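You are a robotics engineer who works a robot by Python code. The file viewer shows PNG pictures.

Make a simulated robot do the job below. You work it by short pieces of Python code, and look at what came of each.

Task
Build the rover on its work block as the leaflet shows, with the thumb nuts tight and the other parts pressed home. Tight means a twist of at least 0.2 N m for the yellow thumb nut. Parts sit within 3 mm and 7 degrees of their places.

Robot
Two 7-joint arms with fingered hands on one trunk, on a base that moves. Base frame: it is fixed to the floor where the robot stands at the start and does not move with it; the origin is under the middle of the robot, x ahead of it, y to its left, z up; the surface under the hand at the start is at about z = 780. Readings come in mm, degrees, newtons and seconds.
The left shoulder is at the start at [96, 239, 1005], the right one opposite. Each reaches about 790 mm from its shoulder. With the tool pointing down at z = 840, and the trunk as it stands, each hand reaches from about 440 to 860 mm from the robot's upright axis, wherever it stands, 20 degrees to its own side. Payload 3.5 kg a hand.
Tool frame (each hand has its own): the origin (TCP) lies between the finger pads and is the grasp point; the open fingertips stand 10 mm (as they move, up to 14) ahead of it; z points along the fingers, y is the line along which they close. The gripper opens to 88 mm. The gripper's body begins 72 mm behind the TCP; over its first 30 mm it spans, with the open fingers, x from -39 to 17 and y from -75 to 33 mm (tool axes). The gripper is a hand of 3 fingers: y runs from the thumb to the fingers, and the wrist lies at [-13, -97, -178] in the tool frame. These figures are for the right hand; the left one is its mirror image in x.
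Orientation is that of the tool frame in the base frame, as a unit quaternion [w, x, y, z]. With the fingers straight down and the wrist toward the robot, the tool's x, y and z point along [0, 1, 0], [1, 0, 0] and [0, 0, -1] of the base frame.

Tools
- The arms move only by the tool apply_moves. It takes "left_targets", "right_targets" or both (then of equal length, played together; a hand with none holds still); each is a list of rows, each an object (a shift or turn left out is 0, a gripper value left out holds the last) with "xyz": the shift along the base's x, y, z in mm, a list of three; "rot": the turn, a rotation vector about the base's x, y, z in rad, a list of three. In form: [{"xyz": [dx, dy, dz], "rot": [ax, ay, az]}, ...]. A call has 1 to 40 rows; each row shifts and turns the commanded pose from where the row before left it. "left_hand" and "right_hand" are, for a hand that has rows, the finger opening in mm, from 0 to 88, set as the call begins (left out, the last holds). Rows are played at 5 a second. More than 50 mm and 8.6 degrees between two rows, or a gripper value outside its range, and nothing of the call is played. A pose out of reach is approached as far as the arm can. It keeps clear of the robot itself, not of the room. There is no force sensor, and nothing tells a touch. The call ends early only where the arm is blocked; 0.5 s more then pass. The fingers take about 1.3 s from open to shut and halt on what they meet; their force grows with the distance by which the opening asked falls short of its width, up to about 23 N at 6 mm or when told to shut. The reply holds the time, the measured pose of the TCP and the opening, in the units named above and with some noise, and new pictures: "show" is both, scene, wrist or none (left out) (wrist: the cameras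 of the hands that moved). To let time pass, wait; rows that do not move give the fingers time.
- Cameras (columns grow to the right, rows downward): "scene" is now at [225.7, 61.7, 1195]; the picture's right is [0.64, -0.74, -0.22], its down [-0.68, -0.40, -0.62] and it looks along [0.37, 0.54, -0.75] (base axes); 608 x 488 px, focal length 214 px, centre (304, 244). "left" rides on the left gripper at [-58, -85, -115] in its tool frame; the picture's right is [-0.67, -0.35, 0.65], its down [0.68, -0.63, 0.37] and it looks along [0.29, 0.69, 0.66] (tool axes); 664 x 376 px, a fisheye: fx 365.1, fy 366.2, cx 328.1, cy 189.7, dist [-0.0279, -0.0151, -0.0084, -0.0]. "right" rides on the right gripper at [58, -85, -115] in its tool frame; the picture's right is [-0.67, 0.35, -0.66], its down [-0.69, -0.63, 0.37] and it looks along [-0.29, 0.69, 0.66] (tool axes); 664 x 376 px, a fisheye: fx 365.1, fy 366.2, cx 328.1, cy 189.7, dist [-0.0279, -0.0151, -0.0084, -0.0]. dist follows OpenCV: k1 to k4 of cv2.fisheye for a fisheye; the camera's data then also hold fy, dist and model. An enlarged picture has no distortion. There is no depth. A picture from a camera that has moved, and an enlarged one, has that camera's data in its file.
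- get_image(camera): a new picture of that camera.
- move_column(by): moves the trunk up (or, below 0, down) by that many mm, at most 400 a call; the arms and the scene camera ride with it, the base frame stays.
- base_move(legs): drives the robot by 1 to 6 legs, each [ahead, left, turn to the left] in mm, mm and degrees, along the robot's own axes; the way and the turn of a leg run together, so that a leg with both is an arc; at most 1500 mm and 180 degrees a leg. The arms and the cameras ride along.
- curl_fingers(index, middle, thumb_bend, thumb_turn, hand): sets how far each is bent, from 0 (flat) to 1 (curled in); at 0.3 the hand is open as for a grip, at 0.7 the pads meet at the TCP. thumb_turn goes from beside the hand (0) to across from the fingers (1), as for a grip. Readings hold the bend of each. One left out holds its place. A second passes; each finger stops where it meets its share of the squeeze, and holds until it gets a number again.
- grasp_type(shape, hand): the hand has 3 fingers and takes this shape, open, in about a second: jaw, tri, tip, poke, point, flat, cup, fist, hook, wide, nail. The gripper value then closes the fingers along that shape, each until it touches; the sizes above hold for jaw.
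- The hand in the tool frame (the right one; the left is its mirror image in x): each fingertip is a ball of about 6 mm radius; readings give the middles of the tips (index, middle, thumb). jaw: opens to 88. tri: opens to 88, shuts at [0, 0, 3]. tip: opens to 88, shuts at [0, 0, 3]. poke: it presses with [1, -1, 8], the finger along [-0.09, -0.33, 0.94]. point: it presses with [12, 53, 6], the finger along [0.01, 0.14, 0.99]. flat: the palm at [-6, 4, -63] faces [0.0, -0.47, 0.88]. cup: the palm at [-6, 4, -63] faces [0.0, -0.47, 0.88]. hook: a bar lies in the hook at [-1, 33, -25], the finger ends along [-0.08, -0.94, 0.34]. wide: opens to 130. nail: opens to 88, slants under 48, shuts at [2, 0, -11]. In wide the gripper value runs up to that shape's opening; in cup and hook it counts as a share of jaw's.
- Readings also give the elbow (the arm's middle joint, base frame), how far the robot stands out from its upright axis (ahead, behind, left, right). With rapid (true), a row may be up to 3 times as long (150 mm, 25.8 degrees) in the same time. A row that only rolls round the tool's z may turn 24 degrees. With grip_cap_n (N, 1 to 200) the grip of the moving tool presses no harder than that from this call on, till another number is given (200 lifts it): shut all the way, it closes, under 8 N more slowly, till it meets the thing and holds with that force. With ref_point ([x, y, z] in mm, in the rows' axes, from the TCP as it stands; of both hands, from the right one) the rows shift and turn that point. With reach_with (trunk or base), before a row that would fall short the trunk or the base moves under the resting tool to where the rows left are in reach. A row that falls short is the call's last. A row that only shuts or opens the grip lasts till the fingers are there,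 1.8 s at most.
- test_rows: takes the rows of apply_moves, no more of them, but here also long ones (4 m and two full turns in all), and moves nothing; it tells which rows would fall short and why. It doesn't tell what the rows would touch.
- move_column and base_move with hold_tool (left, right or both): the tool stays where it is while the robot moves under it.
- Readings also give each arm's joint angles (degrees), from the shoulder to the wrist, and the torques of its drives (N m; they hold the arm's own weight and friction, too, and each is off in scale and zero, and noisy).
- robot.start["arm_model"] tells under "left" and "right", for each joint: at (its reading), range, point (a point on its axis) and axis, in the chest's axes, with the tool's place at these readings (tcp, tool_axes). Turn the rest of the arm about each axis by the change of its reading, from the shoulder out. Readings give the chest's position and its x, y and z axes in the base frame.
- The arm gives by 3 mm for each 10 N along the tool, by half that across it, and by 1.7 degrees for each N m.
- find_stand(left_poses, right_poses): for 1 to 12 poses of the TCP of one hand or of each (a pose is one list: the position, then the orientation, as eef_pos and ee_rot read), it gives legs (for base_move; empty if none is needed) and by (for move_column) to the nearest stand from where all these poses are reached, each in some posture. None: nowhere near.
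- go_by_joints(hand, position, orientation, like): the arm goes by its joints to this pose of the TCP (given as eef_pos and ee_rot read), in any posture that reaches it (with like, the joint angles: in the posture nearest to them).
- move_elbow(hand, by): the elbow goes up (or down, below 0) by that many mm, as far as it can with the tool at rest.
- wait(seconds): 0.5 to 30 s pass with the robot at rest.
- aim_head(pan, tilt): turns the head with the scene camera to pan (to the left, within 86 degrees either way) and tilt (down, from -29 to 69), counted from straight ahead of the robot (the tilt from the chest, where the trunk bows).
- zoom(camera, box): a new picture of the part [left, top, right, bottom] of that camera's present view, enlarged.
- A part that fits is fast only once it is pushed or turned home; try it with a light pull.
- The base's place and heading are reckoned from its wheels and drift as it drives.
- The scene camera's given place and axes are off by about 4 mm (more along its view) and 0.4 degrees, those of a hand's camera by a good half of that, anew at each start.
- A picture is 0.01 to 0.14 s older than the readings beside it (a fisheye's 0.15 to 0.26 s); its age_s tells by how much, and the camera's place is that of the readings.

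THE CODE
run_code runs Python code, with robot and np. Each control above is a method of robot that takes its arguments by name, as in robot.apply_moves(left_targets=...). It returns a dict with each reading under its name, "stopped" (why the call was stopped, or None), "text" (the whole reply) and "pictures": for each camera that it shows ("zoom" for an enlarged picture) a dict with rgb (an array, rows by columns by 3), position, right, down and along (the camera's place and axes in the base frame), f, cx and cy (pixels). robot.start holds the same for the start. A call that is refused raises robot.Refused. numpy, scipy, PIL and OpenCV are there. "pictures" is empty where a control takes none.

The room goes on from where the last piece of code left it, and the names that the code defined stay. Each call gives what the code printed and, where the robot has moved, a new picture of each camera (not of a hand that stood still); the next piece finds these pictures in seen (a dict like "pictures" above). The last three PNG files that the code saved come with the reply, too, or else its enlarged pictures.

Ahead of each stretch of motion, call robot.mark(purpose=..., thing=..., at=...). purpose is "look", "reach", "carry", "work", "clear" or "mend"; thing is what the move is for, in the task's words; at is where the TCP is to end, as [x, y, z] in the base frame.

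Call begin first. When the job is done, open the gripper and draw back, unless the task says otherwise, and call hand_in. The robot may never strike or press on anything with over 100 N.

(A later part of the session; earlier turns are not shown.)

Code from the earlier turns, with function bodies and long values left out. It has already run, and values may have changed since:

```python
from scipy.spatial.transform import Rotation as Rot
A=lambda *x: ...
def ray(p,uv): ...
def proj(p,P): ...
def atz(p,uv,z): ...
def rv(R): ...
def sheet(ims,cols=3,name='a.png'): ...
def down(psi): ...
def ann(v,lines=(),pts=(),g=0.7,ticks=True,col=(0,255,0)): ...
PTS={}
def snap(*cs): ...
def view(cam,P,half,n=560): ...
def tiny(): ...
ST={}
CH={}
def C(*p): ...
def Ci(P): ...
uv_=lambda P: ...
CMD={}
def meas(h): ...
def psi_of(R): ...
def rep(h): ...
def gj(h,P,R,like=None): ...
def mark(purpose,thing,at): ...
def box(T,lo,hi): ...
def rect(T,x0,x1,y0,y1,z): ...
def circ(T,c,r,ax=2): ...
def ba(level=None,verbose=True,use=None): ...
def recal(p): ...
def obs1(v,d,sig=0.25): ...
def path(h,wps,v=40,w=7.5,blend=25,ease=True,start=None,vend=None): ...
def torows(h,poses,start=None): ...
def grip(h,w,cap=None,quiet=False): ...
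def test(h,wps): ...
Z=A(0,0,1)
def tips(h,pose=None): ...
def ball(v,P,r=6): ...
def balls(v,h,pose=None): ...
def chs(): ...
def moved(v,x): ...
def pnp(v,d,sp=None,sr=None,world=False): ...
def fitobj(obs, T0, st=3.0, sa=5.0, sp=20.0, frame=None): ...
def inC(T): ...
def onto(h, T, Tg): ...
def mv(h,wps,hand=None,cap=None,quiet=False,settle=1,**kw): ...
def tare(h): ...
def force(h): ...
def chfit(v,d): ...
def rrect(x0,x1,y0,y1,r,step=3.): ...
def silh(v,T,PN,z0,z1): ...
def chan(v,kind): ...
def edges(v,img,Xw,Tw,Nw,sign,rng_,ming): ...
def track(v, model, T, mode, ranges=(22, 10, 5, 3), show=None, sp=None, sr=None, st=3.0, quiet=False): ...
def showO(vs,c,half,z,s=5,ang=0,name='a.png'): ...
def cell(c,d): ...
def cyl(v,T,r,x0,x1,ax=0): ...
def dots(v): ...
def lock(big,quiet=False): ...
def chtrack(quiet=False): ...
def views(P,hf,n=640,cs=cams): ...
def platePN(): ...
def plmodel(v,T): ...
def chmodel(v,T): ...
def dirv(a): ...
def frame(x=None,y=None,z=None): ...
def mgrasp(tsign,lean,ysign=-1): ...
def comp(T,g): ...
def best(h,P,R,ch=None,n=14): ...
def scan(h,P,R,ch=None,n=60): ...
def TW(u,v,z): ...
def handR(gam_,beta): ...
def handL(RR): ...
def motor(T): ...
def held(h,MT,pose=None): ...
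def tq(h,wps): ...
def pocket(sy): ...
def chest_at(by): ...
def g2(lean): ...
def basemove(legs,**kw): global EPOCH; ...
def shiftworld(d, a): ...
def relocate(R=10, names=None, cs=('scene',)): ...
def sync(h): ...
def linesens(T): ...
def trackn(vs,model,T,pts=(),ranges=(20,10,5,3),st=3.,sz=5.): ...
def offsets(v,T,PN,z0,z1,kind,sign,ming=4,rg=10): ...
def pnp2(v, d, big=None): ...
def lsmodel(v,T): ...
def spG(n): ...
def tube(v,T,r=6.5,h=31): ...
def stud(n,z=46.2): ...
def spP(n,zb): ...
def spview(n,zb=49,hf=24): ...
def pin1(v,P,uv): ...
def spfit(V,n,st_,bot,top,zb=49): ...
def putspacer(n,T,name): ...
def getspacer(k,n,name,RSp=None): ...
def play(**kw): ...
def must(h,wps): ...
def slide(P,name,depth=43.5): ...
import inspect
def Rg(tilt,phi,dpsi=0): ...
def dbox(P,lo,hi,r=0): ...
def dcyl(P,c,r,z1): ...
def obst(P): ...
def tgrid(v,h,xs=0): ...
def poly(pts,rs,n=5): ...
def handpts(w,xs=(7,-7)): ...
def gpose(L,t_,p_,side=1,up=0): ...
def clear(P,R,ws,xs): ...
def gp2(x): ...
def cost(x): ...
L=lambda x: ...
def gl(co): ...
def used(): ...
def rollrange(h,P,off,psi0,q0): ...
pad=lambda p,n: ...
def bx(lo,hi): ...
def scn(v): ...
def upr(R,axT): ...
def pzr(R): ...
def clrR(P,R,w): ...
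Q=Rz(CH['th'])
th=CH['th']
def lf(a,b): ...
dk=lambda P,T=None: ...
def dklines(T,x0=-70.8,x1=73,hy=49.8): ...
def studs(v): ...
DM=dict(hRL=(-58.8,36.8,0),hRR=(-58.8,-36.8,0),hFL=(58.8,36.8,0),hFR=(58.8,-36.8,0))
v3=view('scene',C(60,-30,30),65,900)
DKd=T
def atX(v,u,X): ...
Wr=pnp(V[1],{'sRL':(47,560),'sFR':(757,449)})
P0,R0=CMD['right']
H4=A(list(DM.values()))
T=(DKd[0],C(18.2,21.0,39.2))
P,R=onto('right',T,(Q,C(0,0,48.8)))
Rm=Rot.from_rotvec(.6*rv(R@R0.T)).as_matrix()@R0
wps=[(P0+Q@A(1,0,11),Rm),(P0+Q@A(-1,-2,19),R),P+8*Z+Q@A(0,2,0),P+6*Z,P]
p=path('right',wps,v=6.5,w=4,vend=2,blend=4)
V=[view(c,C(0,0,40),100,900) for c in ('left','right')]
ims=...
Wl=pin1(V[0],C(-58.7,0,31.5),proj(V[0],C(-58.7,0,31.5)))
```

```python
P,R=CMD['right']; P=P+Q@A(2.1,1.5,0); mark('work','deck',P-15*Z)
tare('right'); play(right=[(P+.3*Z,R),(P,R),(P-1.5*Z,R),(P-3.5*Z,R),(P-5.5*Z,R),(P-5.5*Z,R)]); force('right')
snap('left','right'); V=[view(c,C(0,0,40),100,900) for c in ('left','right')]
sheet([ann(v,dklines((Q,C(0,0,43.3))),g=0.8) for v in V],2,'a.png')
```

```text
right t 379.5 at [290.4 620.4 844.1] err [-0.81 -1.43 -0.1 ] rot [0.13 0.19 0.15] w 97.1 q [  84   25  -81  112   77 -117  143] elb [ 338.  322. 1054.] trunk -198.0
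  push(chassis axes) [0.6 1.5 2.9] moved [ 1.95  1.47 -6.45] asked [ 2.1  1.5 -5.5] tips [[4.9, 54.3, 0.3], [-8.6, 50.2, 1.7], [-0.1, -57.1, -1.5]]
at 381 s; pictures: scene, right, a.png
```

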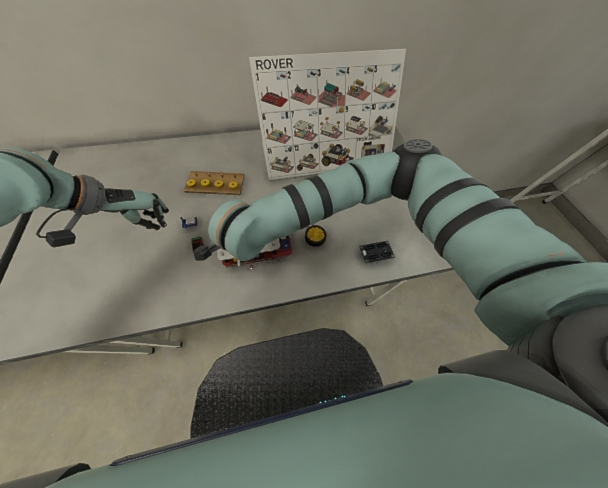

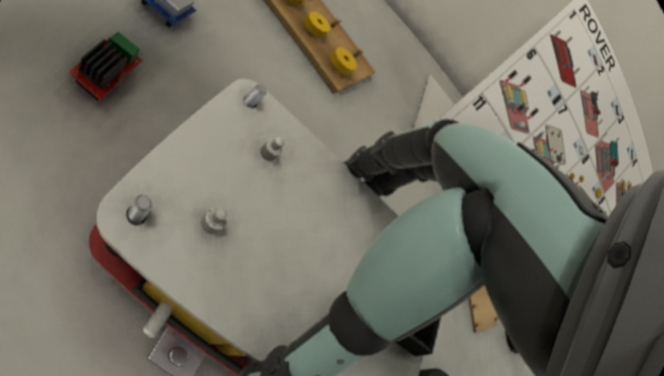

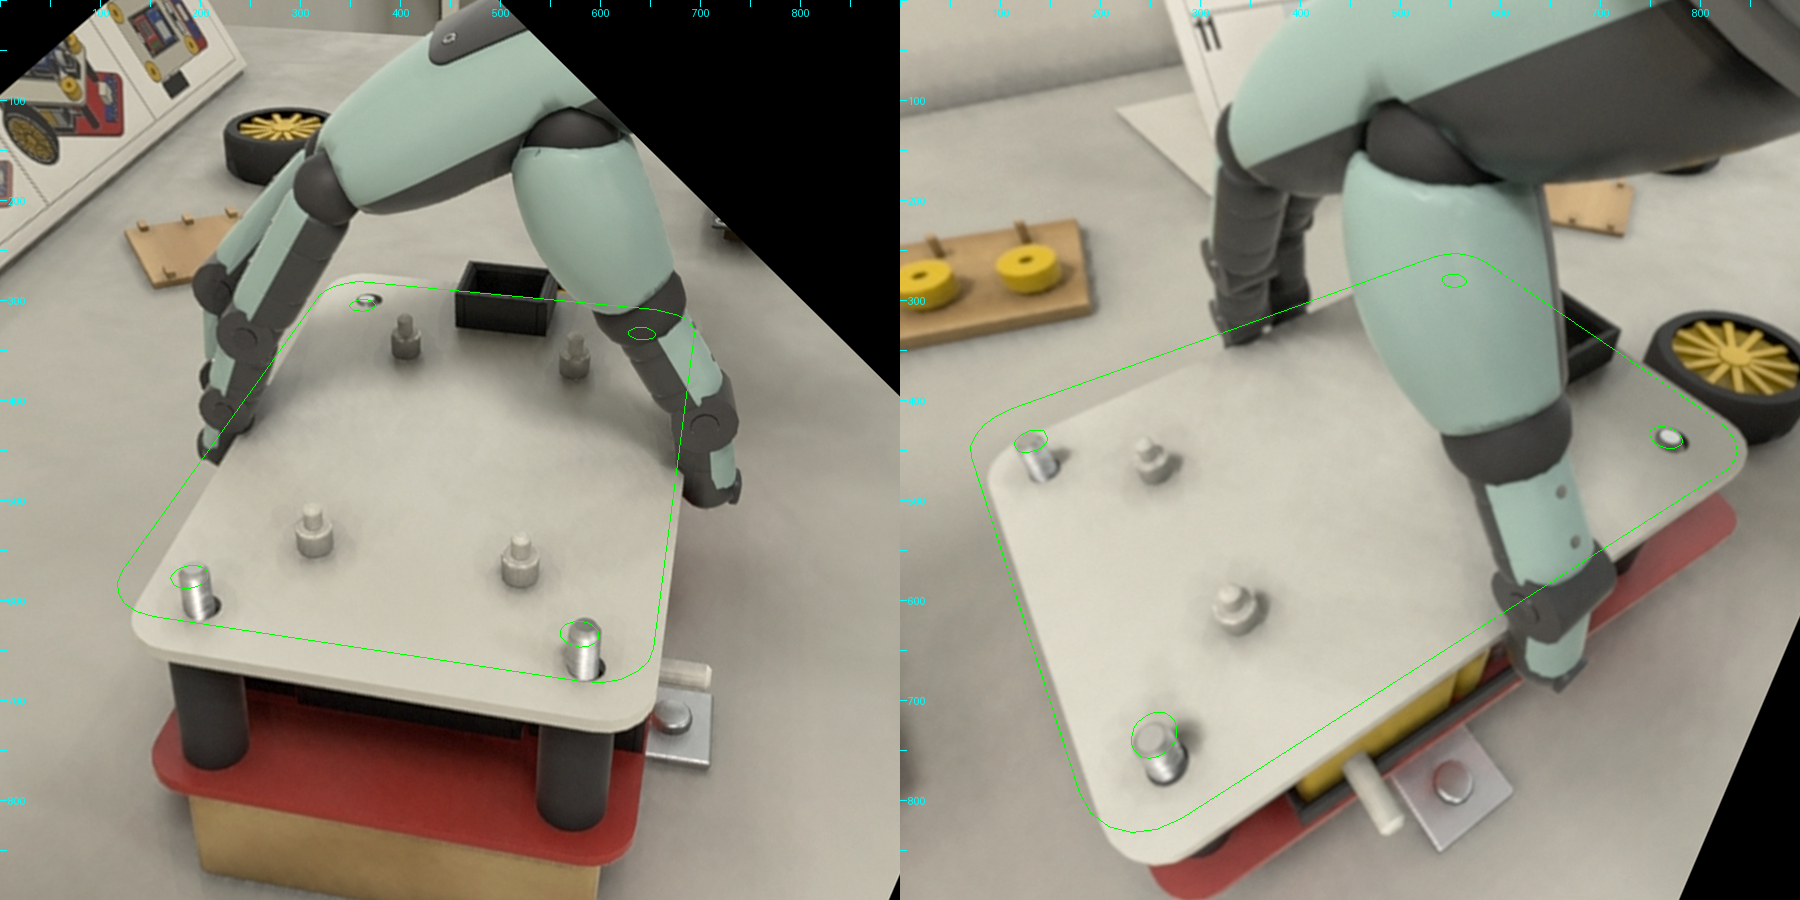

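```python
P,R=CMD['right']
mv('right',[P+Q@A(0,.4,-8.5)],v=3,vend=2,quiet=True,settle=1); force('right')
grip('right',114,cap=200,quiet=True)
snap('left','right'); V=[view(c,C(0,0,40),100,900) for c in ('left','right')]
sheet([ann(v,dklines((Q,C(0,0,34.5))),g=0.8) for v in V],2,'a.png')
```

```text
push(chassis axes) [ 0.4  1.6 -3. ] moved [  1.27   1.46 -12.47] asked [  2.1   1.9 -14. ] tips [[4.9, 54.3, 0.3], [-8.6, 50.2, 1.7], [0.2, -56.0, -2.7]]
at 389 s; pictures: scene, right, a.png
```

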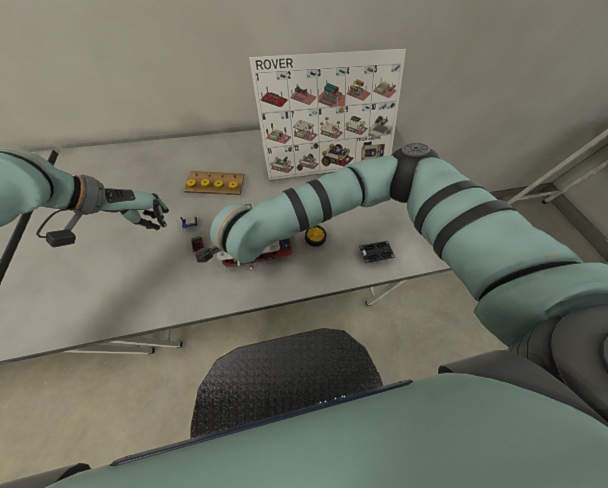

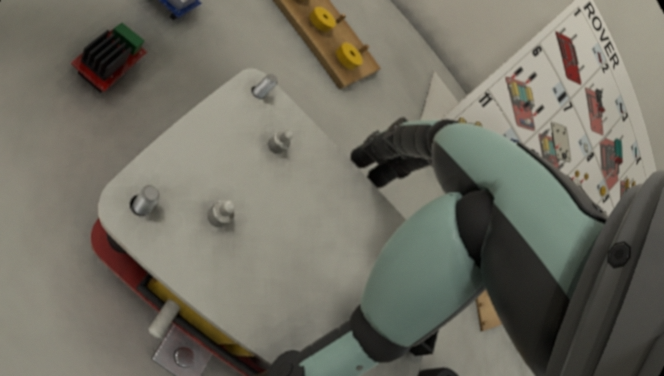

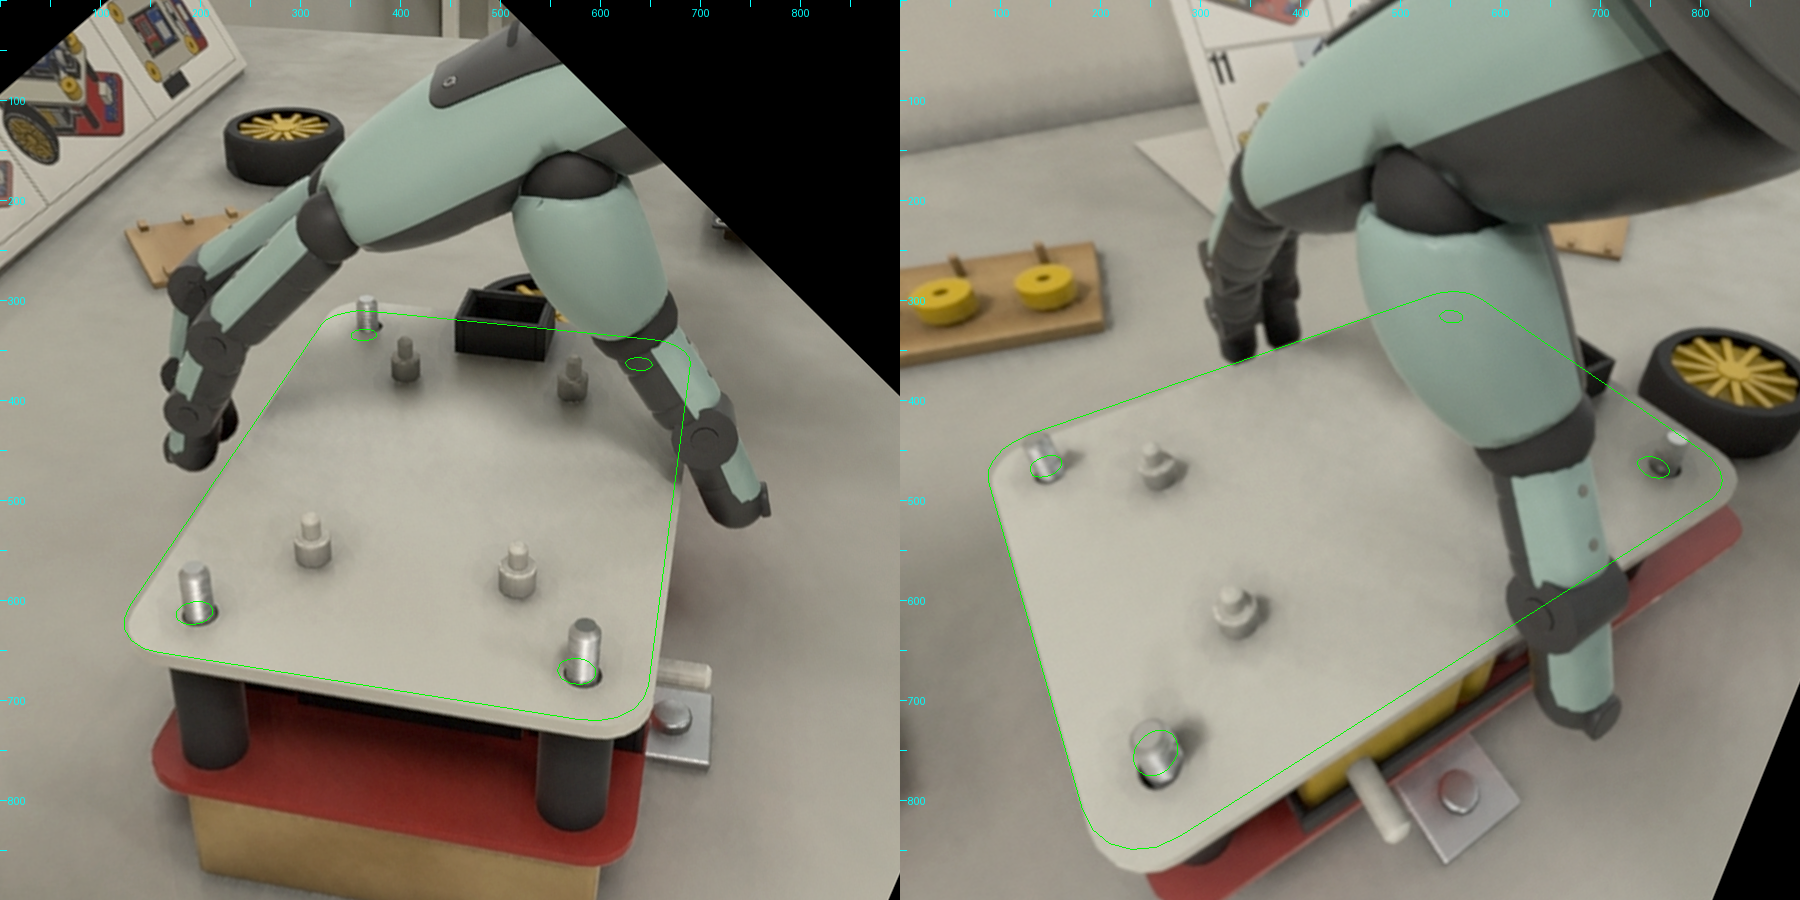

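```python
snap(); vs=[view(c,stud(n,36),20,500) for c,n in (('left','sRL'),('left','sRR'),('left','sFL'),('right','sRR'),('right','sFR'),('scene','sFR'))]
sheet([ann(v,[],g=.8) for v in vs],3,'a.png'); sheet([ann(view('scene',C(10,-30,25),95,900),dklines((Q,C(0,0,34.5))),g=.7)],1,'b.png')
```

```text
at 395 s; pictures: a.png, b.png
```

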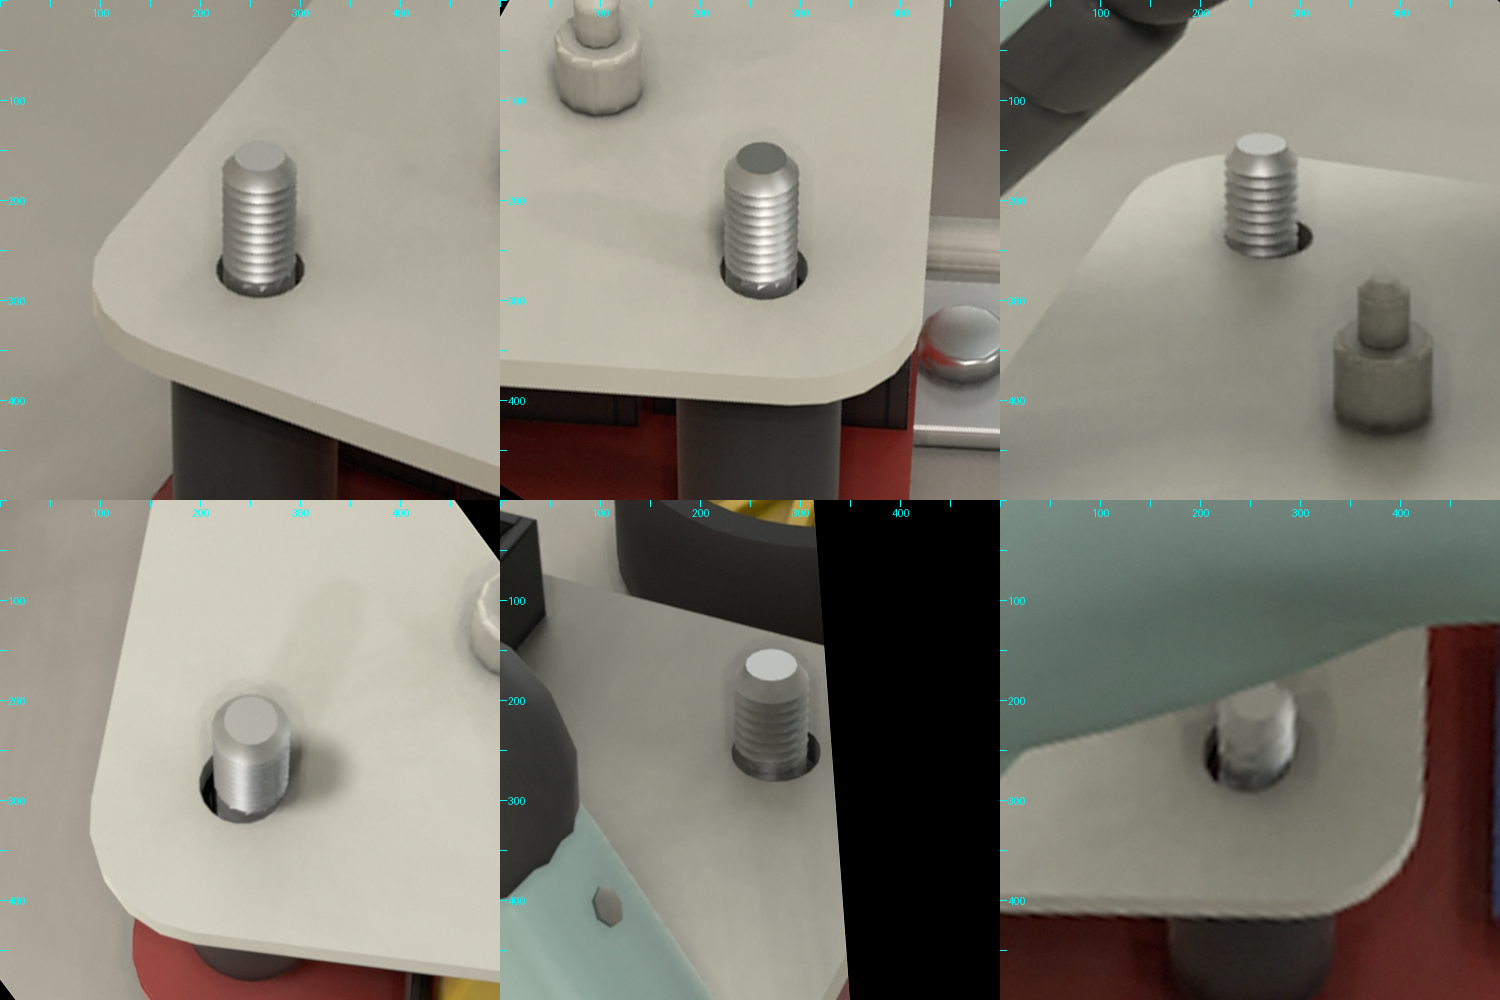

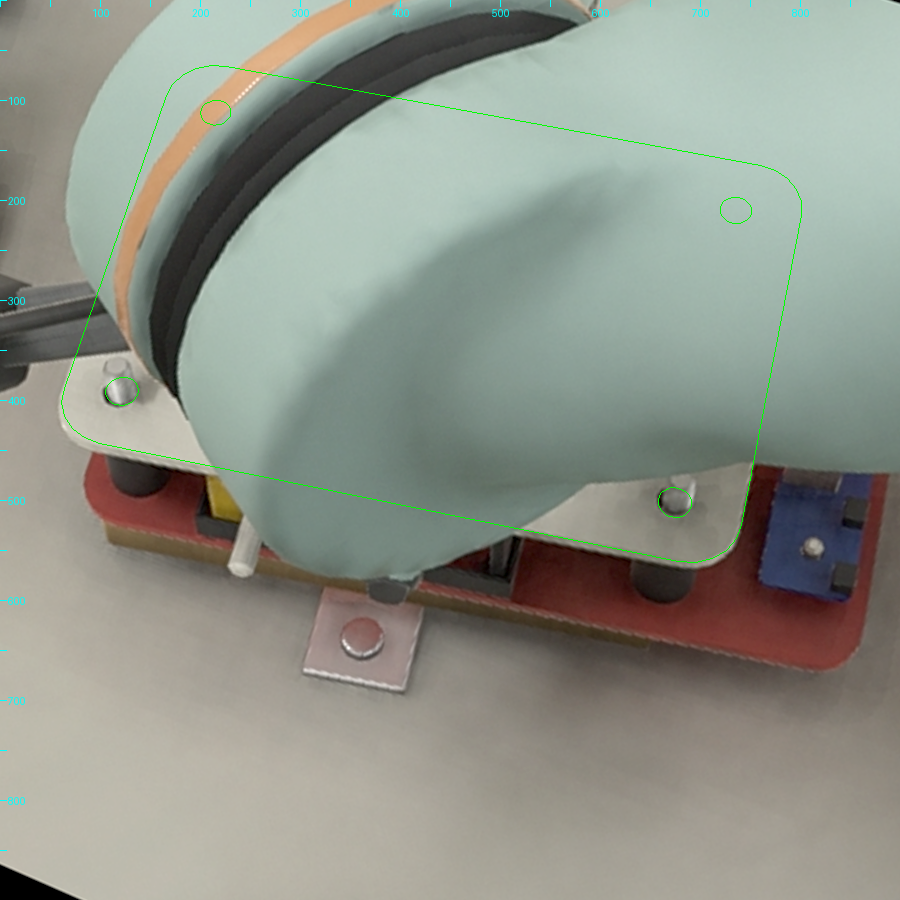

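```python
def below(v,n,tipuv,uv):
    w=pin1(v,stud(n,46.2),tipuv); d=ray(w,uv); o=w['position']; S=stud(n,0); s=((S-o)[:2]@d[:2])/(d[:2]@d[:2]); return (o+s*d)[2]-CH['o'][2],np.degrees(np.arcsin(-d[2]))
for v,n,tp_,h_ in zip(vs,('sRL','sRR','sFL','sRR','sFR','sFR'),((259,156),(262,158),(261,144),(251,719-500),(271,164),(261,200)),((260,270),(264,270),(268,238),(243,283),(276,252),(249,252))): print(n,v['cam'],np.round(below(v,n,tp_,h_),1))
ims=[ann(view('scene',lf(a_,b_),h_,700),[],g=1) for a_,b_,h_ in ((.3,.53,45),(.365,.42,14))]; sheet(ims,2,'a.png')
```

```text
sRL left [34.7 39.3]
sRR left [34.4 42.6]
sFL left [37.9 27. ]
sRR right [34.6 66.1]
sFR right [37.4 40.1]
sFR scene [37.5 62.1]
at 397 s; pictures: a.png
```

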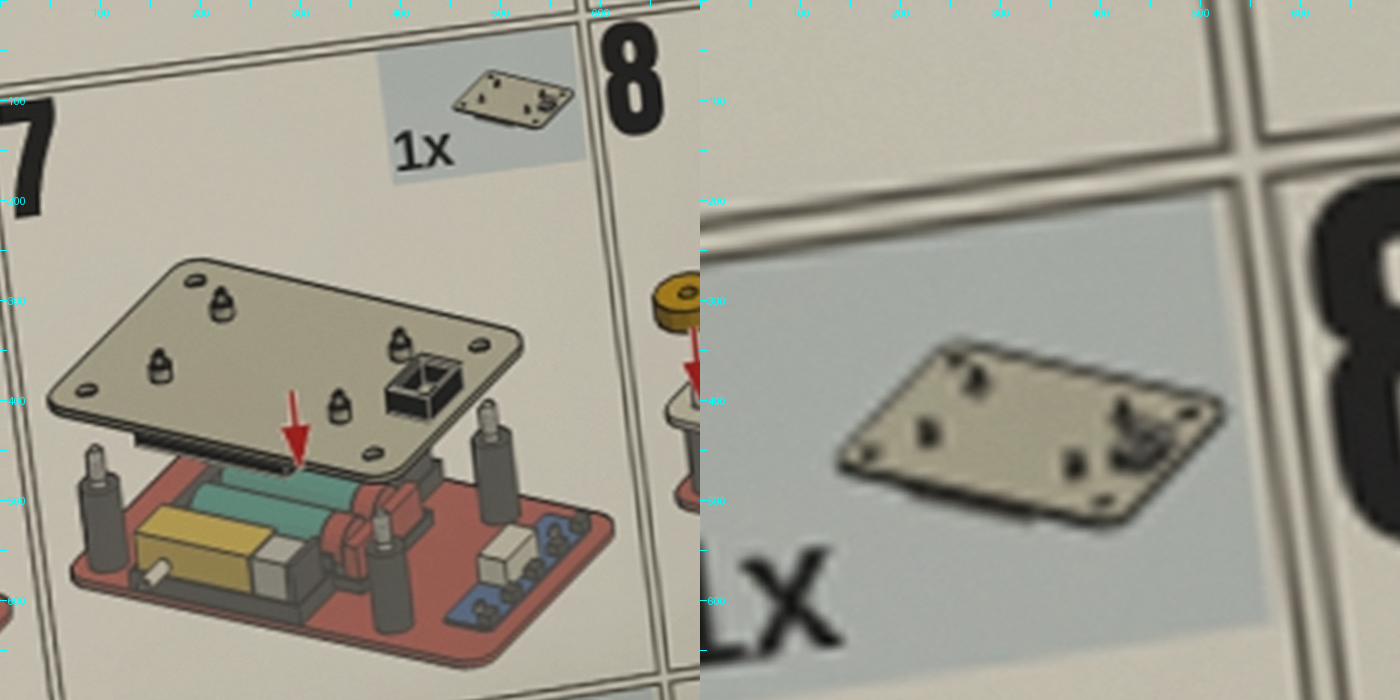

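```python
P0,R0=CMD['right']; Rp=down(th+165); Pp=C(57,0,56)
wps=[P0+42*Z,(C(40,0,80),down(th+140)),(Pp+10*Z,Rp),Pp+2*Z]; must('right',wps)
mark('clear','deck',P0+42*Z)
p=path('right',wps,vend=5,blend=15); k=next(i for i,(a_,b) in enumerate(p) if a_[2]>P0[2]+27)
play(right=p[:k+1],quiet=True); mark('work','deck',Pp-5*Z); play(right=p[k+1:]+[p[-1]],rh=3,cap=200)
tare('right')
for dz in (4,7):
    mv('right',[Pp-dz*Z],v=3,vend=3,quiet=True,settle=1); F=force('right')
    if F[2]<-6: break
snap(); vs=[view(c,stud(n,36),20,500) for c,n in (('left','sRL'),('left','sRR'),('left','sFL'),('scene','sRR'),('scene','sFR'),('scene','sFL'))]
sheet([ann(v,[],g=.8) for v in vs],3,'a.png')
```

```text
right t 404.2 at [308.3 572.6 869.7] err [-0.19 -0.37  0.68] rot [-0.    0.11  0.27] w 30.1 q [ 74  49 -67 115  89 -62  23] elb [ 343.  185. 1059.] trunk -198.0
  push(chassis axes) [ 1.2 -0.6 -6. ] moved [ 0.38  0.53 -4.32] asked [ 0.  0. -6.] tips [[5.5, 6.5, 3.6], [-9.1, 1.6, 0.9], [0.4, -9.2, 1.7]]
at 409 s; pictures: scene, right, a.png
```

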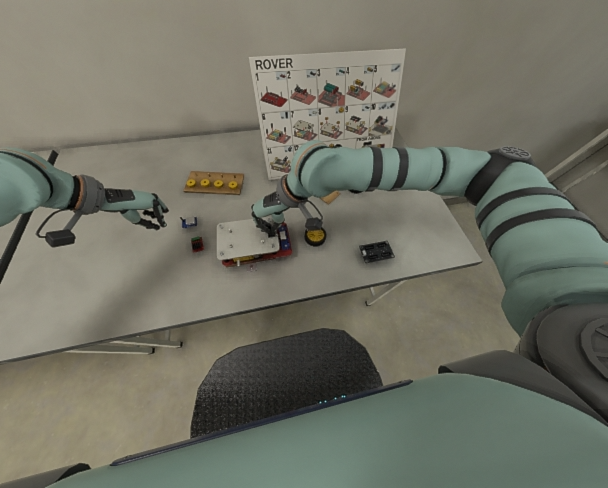

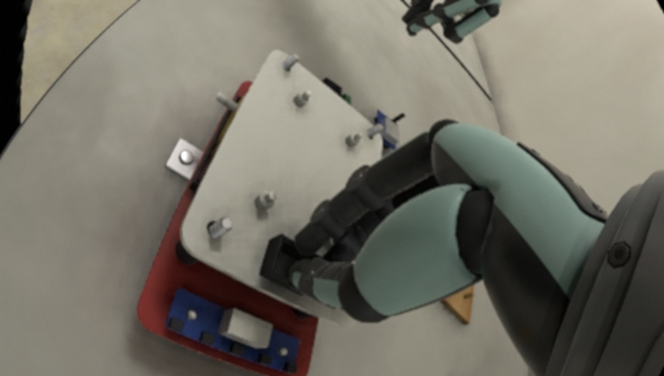

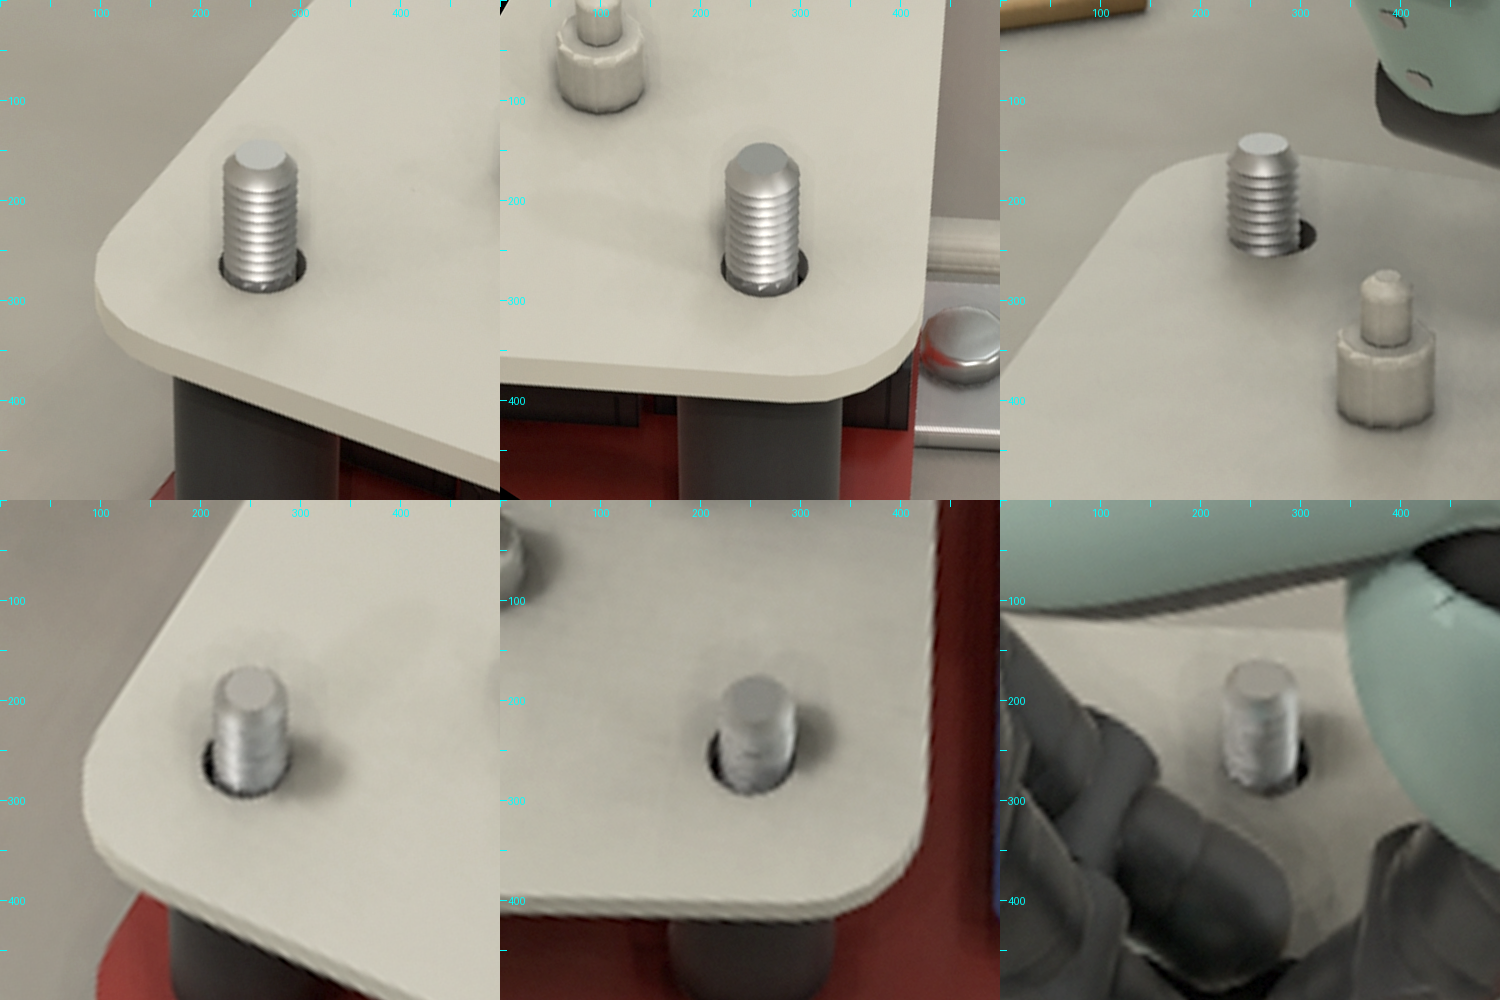

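```python
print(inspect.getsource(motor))
v1=view('scene',C(0,-46,18),50,900); v2=view('right',C(0,-46,18),50,900)
ln=[[C(-45,-46.5,z_),C(30,-46.5,z_)] for z_ in (22.5,)]+[[C(-45,-48.9,7.6),C(30,-48.9,7.6)]]
sheet([ann(v1,ln,g=.6),ann(v2,ln,g=.6)],2,'a.png')
print(Ci(v2['position']),Ci(v1['position']))
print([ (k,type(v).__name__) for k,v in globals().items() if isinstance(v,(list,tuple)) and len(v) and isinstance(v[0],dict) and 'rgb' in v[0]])
```

```text
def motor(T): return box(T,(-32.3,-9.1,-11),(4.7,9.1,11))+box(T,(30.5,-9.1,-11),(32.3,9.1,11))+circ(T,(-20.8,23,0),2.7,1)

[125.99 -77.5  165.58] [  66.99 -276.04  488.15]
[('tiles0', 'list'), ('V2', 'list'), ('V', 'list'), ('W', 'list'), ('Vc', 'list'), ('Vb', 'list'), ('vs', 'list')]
at 412 s; pictures: a.png
```

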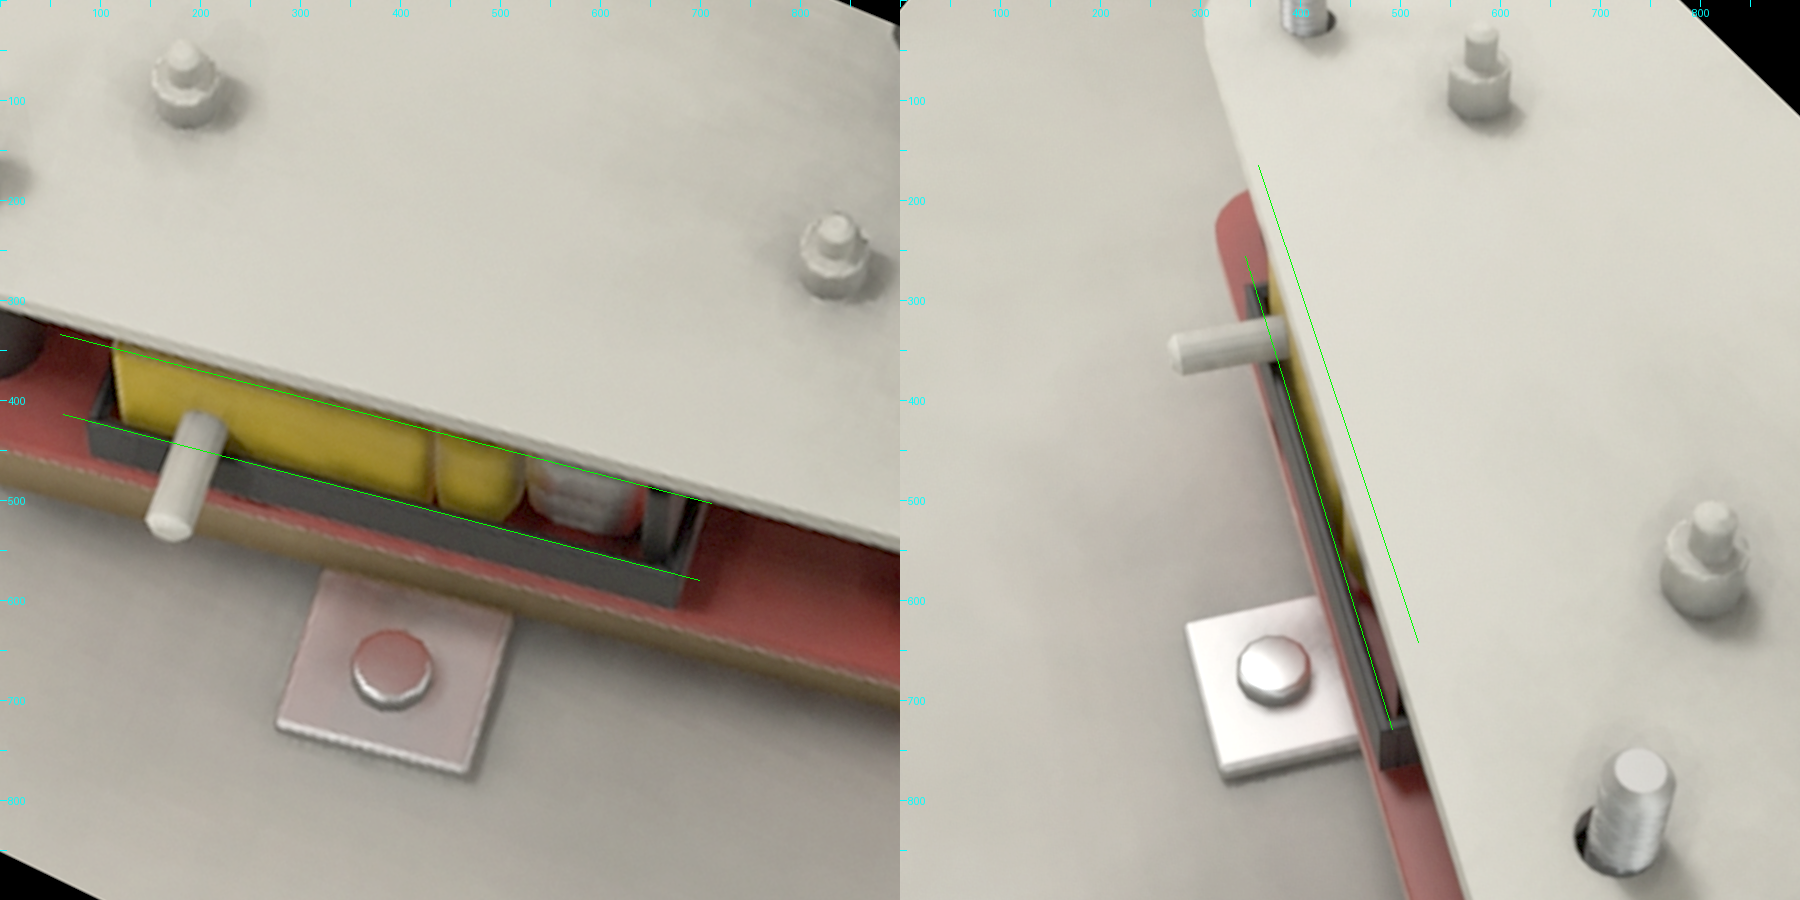

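```python
print({k:Ci(PTS[k]).round() for k in ('nut1','nut2','nut3','nut4','ant')})
for h_,X_,Y_ in ((-45,-18,172),(-45,-25,160),(-40,-35,158),(-35,-40,155)):
    LK_=(C(X_,Y_,24),down(th+h_)); t=tq('left',[(C(-110,120,70),down(th-10)),LK_]); print(h_,t)
    if t.startswith('every'): break
else: raise RuntimeError
mark('look','deck',LK_[0]); mv('left',[(C(-110,120,70),down(th-10)),LK_],hand=36,settle=2,blend=50)
snap(); v1=view('left',C(0,46,20),75,1000); v2=view('left',C(30,44,26),36,1000)
ln=[[C(-45,46.5,22.5),C(30,46.5,22.5)],[C(-45,48.9,7.6),C(30,48.9,7.6)]]
sheet([ann(v1,ln,g=.6),ann(v2,[],g=.5)],2,'a.png')
```

```text
{'nut1': array([-157.,  246.,   -9.]), 'nut2': array([-116.,  240.,   -9.]), 'nut3': array([-77., 229.,  -9.]), 'nut4': array([-35., 217.,  -9.]), 'ant': array([-174.,  109.,    1.])}
-45 left hand would fall short: row 2 (row 2: the arm is stretched; short by 29.0 mm and 9.0 degrees; the last pose is in reach with the trunk moved by -1
-45 left hand would fall short: row 2 (row 2: the arm is stretched; short by 18.0 mm and 6.0 degrees; the last pose is in reach with the trunk moved by -1
-40 left hand would fall short: row 2 (row 2: the arm is stretched; short by 7.0 mm and 2.0 degrees; the last pose is in reach with the trunk moved by -10
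-35 every row is in reach
left t 418.1 at [426.9 718.7 834.5] err [ 4.22  2.92 -0.52] rot [ 0.21 -0.14  0.17] w 33.4 q [  84   18  -49   23  137 -117  -68] elb [ 174.  773. 1059.] trunk -198.0
at 418 s; pictures: scene, left, a.png
```

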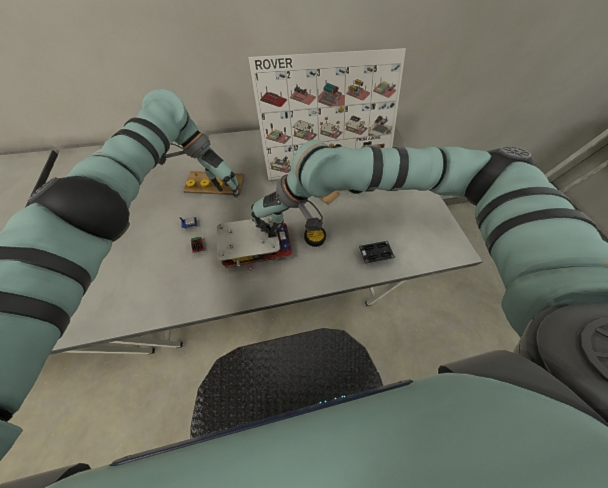

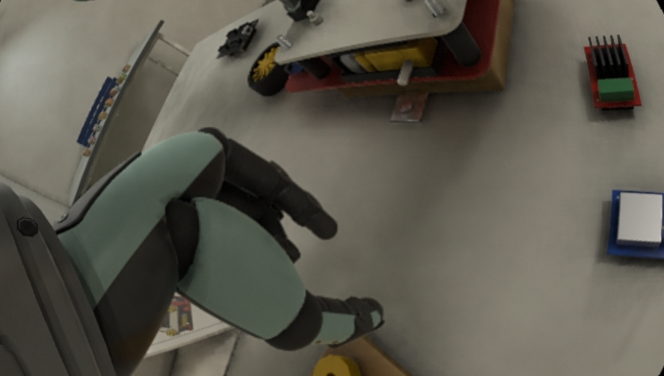

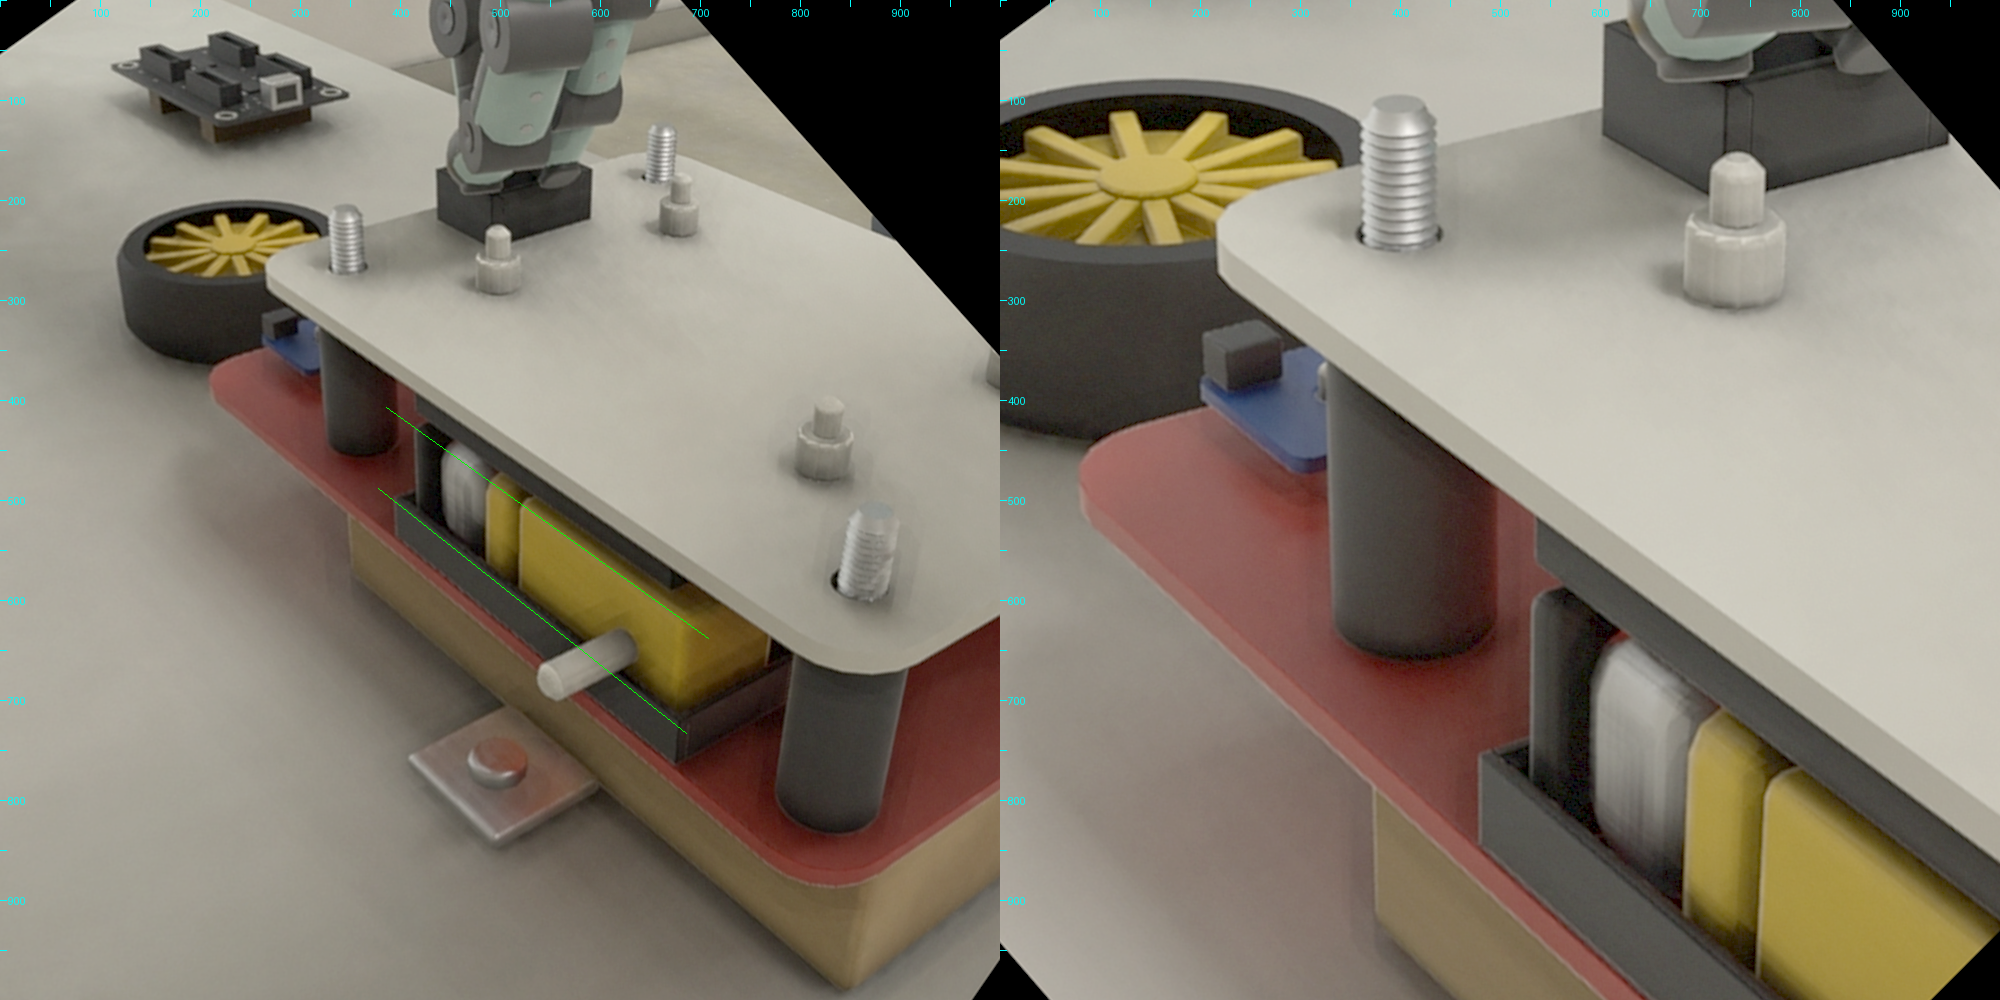

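```python
force('right')
vs=[view(c,stud(n,38),16,500) for c,n in (('left','sRL'),('left','sFL'),('left','sFR'),('right','sRR'),('right','sFR'),('scene','sFL'))]
sheet([ann(v,[],g=.8) for v in vs],3,'a.png')
v3=view('scene',(PTS['nut2']+PTS['nut3'])/2,95,1000); v4=view('left',PTS['nut4'],30,1000); sheet([ann(v3,[],pts=[PTS['nut%d'%i] for i in (1,2,3,4)],g=.8),ann(v4,[],g=.7)],2,'b.png')
```

```text
push(chassis axes) [ 0.9 -0.6 -1.8] moved [ 1.16  0.69 -5.83] asked [ 0.  0. -6.] tips [[5.2, 6.6, 3.3], [-9.7, 6.5, 2.5], [0.2, -6.9, 1.8]]
Traceback (most recent call last):
  File "code143", line 2, in <module>
    vs=[view(c,stud(n,38),16,500) for c,n in (('left','sRL'),('left','sFL'),('left','sFR'),('right','sRR'),('right','sFR'),('scene','sFL'))]
        ~~~~^^^^^^^^^^^^^^^^^^^^^
  File "code13", line 17, in view
    p=look(cam,P,half*1.25); v=vview(p,P,half,n)
  File "code8", line 8, in look
    return zoomimg(cam,b)
  File "code13", line 13, in zoomimg
    return tag(dict(robot.zoom(camera=cam,box=[float(b) for b in box])['pictures']['zoom']),cam)
                    ~~~~~~~~~~^^^^^^^^^^^^^^^^^^^^^^^^^^^^^^^^^^^^^^^^
Refused: -2.0124181845764895 is not a number from 0 to 376
at 418 s; pictures: 1153_zoom.png, 1154_zoom.png
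```

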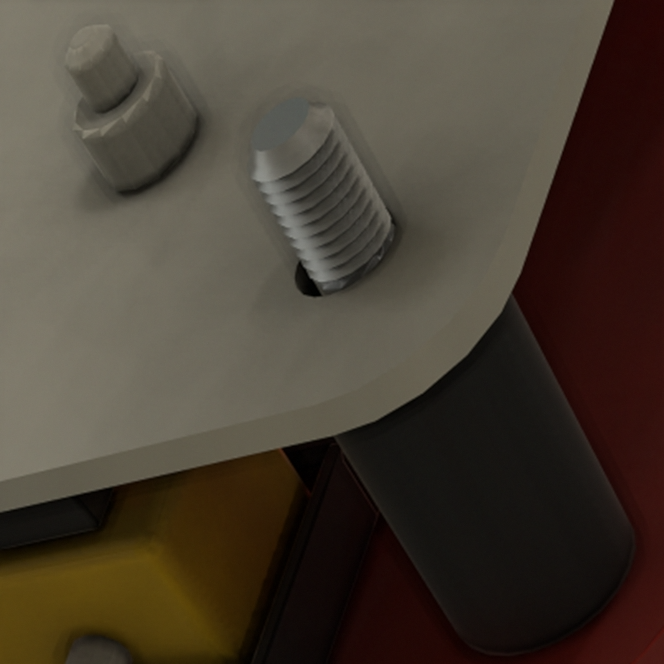

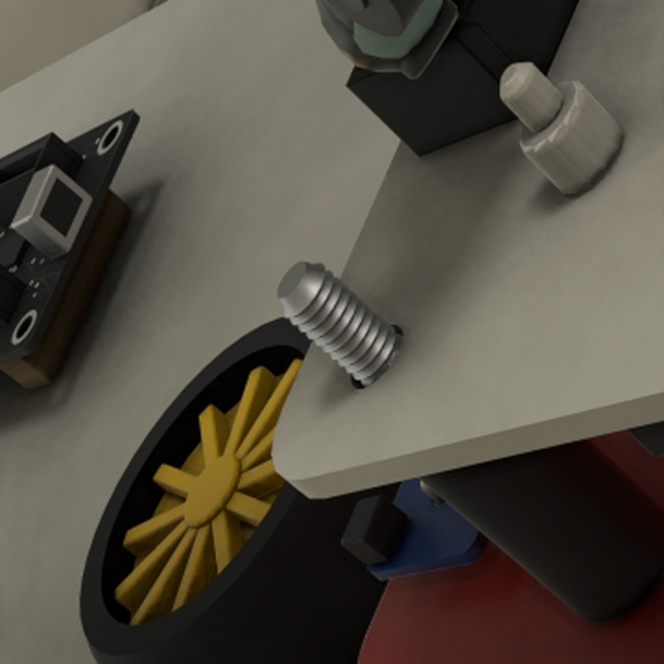

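```python
vs=[view(c,stud(n,38),16,500) for c,n in (('right','sRR'),('right','sFR'),('scene','sFL'))]
sheet([ann(v,[],g=.8) for v in vs],3,'a.png')
v3=view('scene',(PTS['nut2']+PTS['nut3'])/2,95,1000); v4=view('left',PTS['nut4'],30,1000); sheet([ann(v3,[],pts=[PTS['nut%d'%i] for i in (1,2,3,4)],g=.8),ann(v4,[],g=.7)],2,'b.png')
```

```text
at 418 s; pictures: a.png, b.png
```

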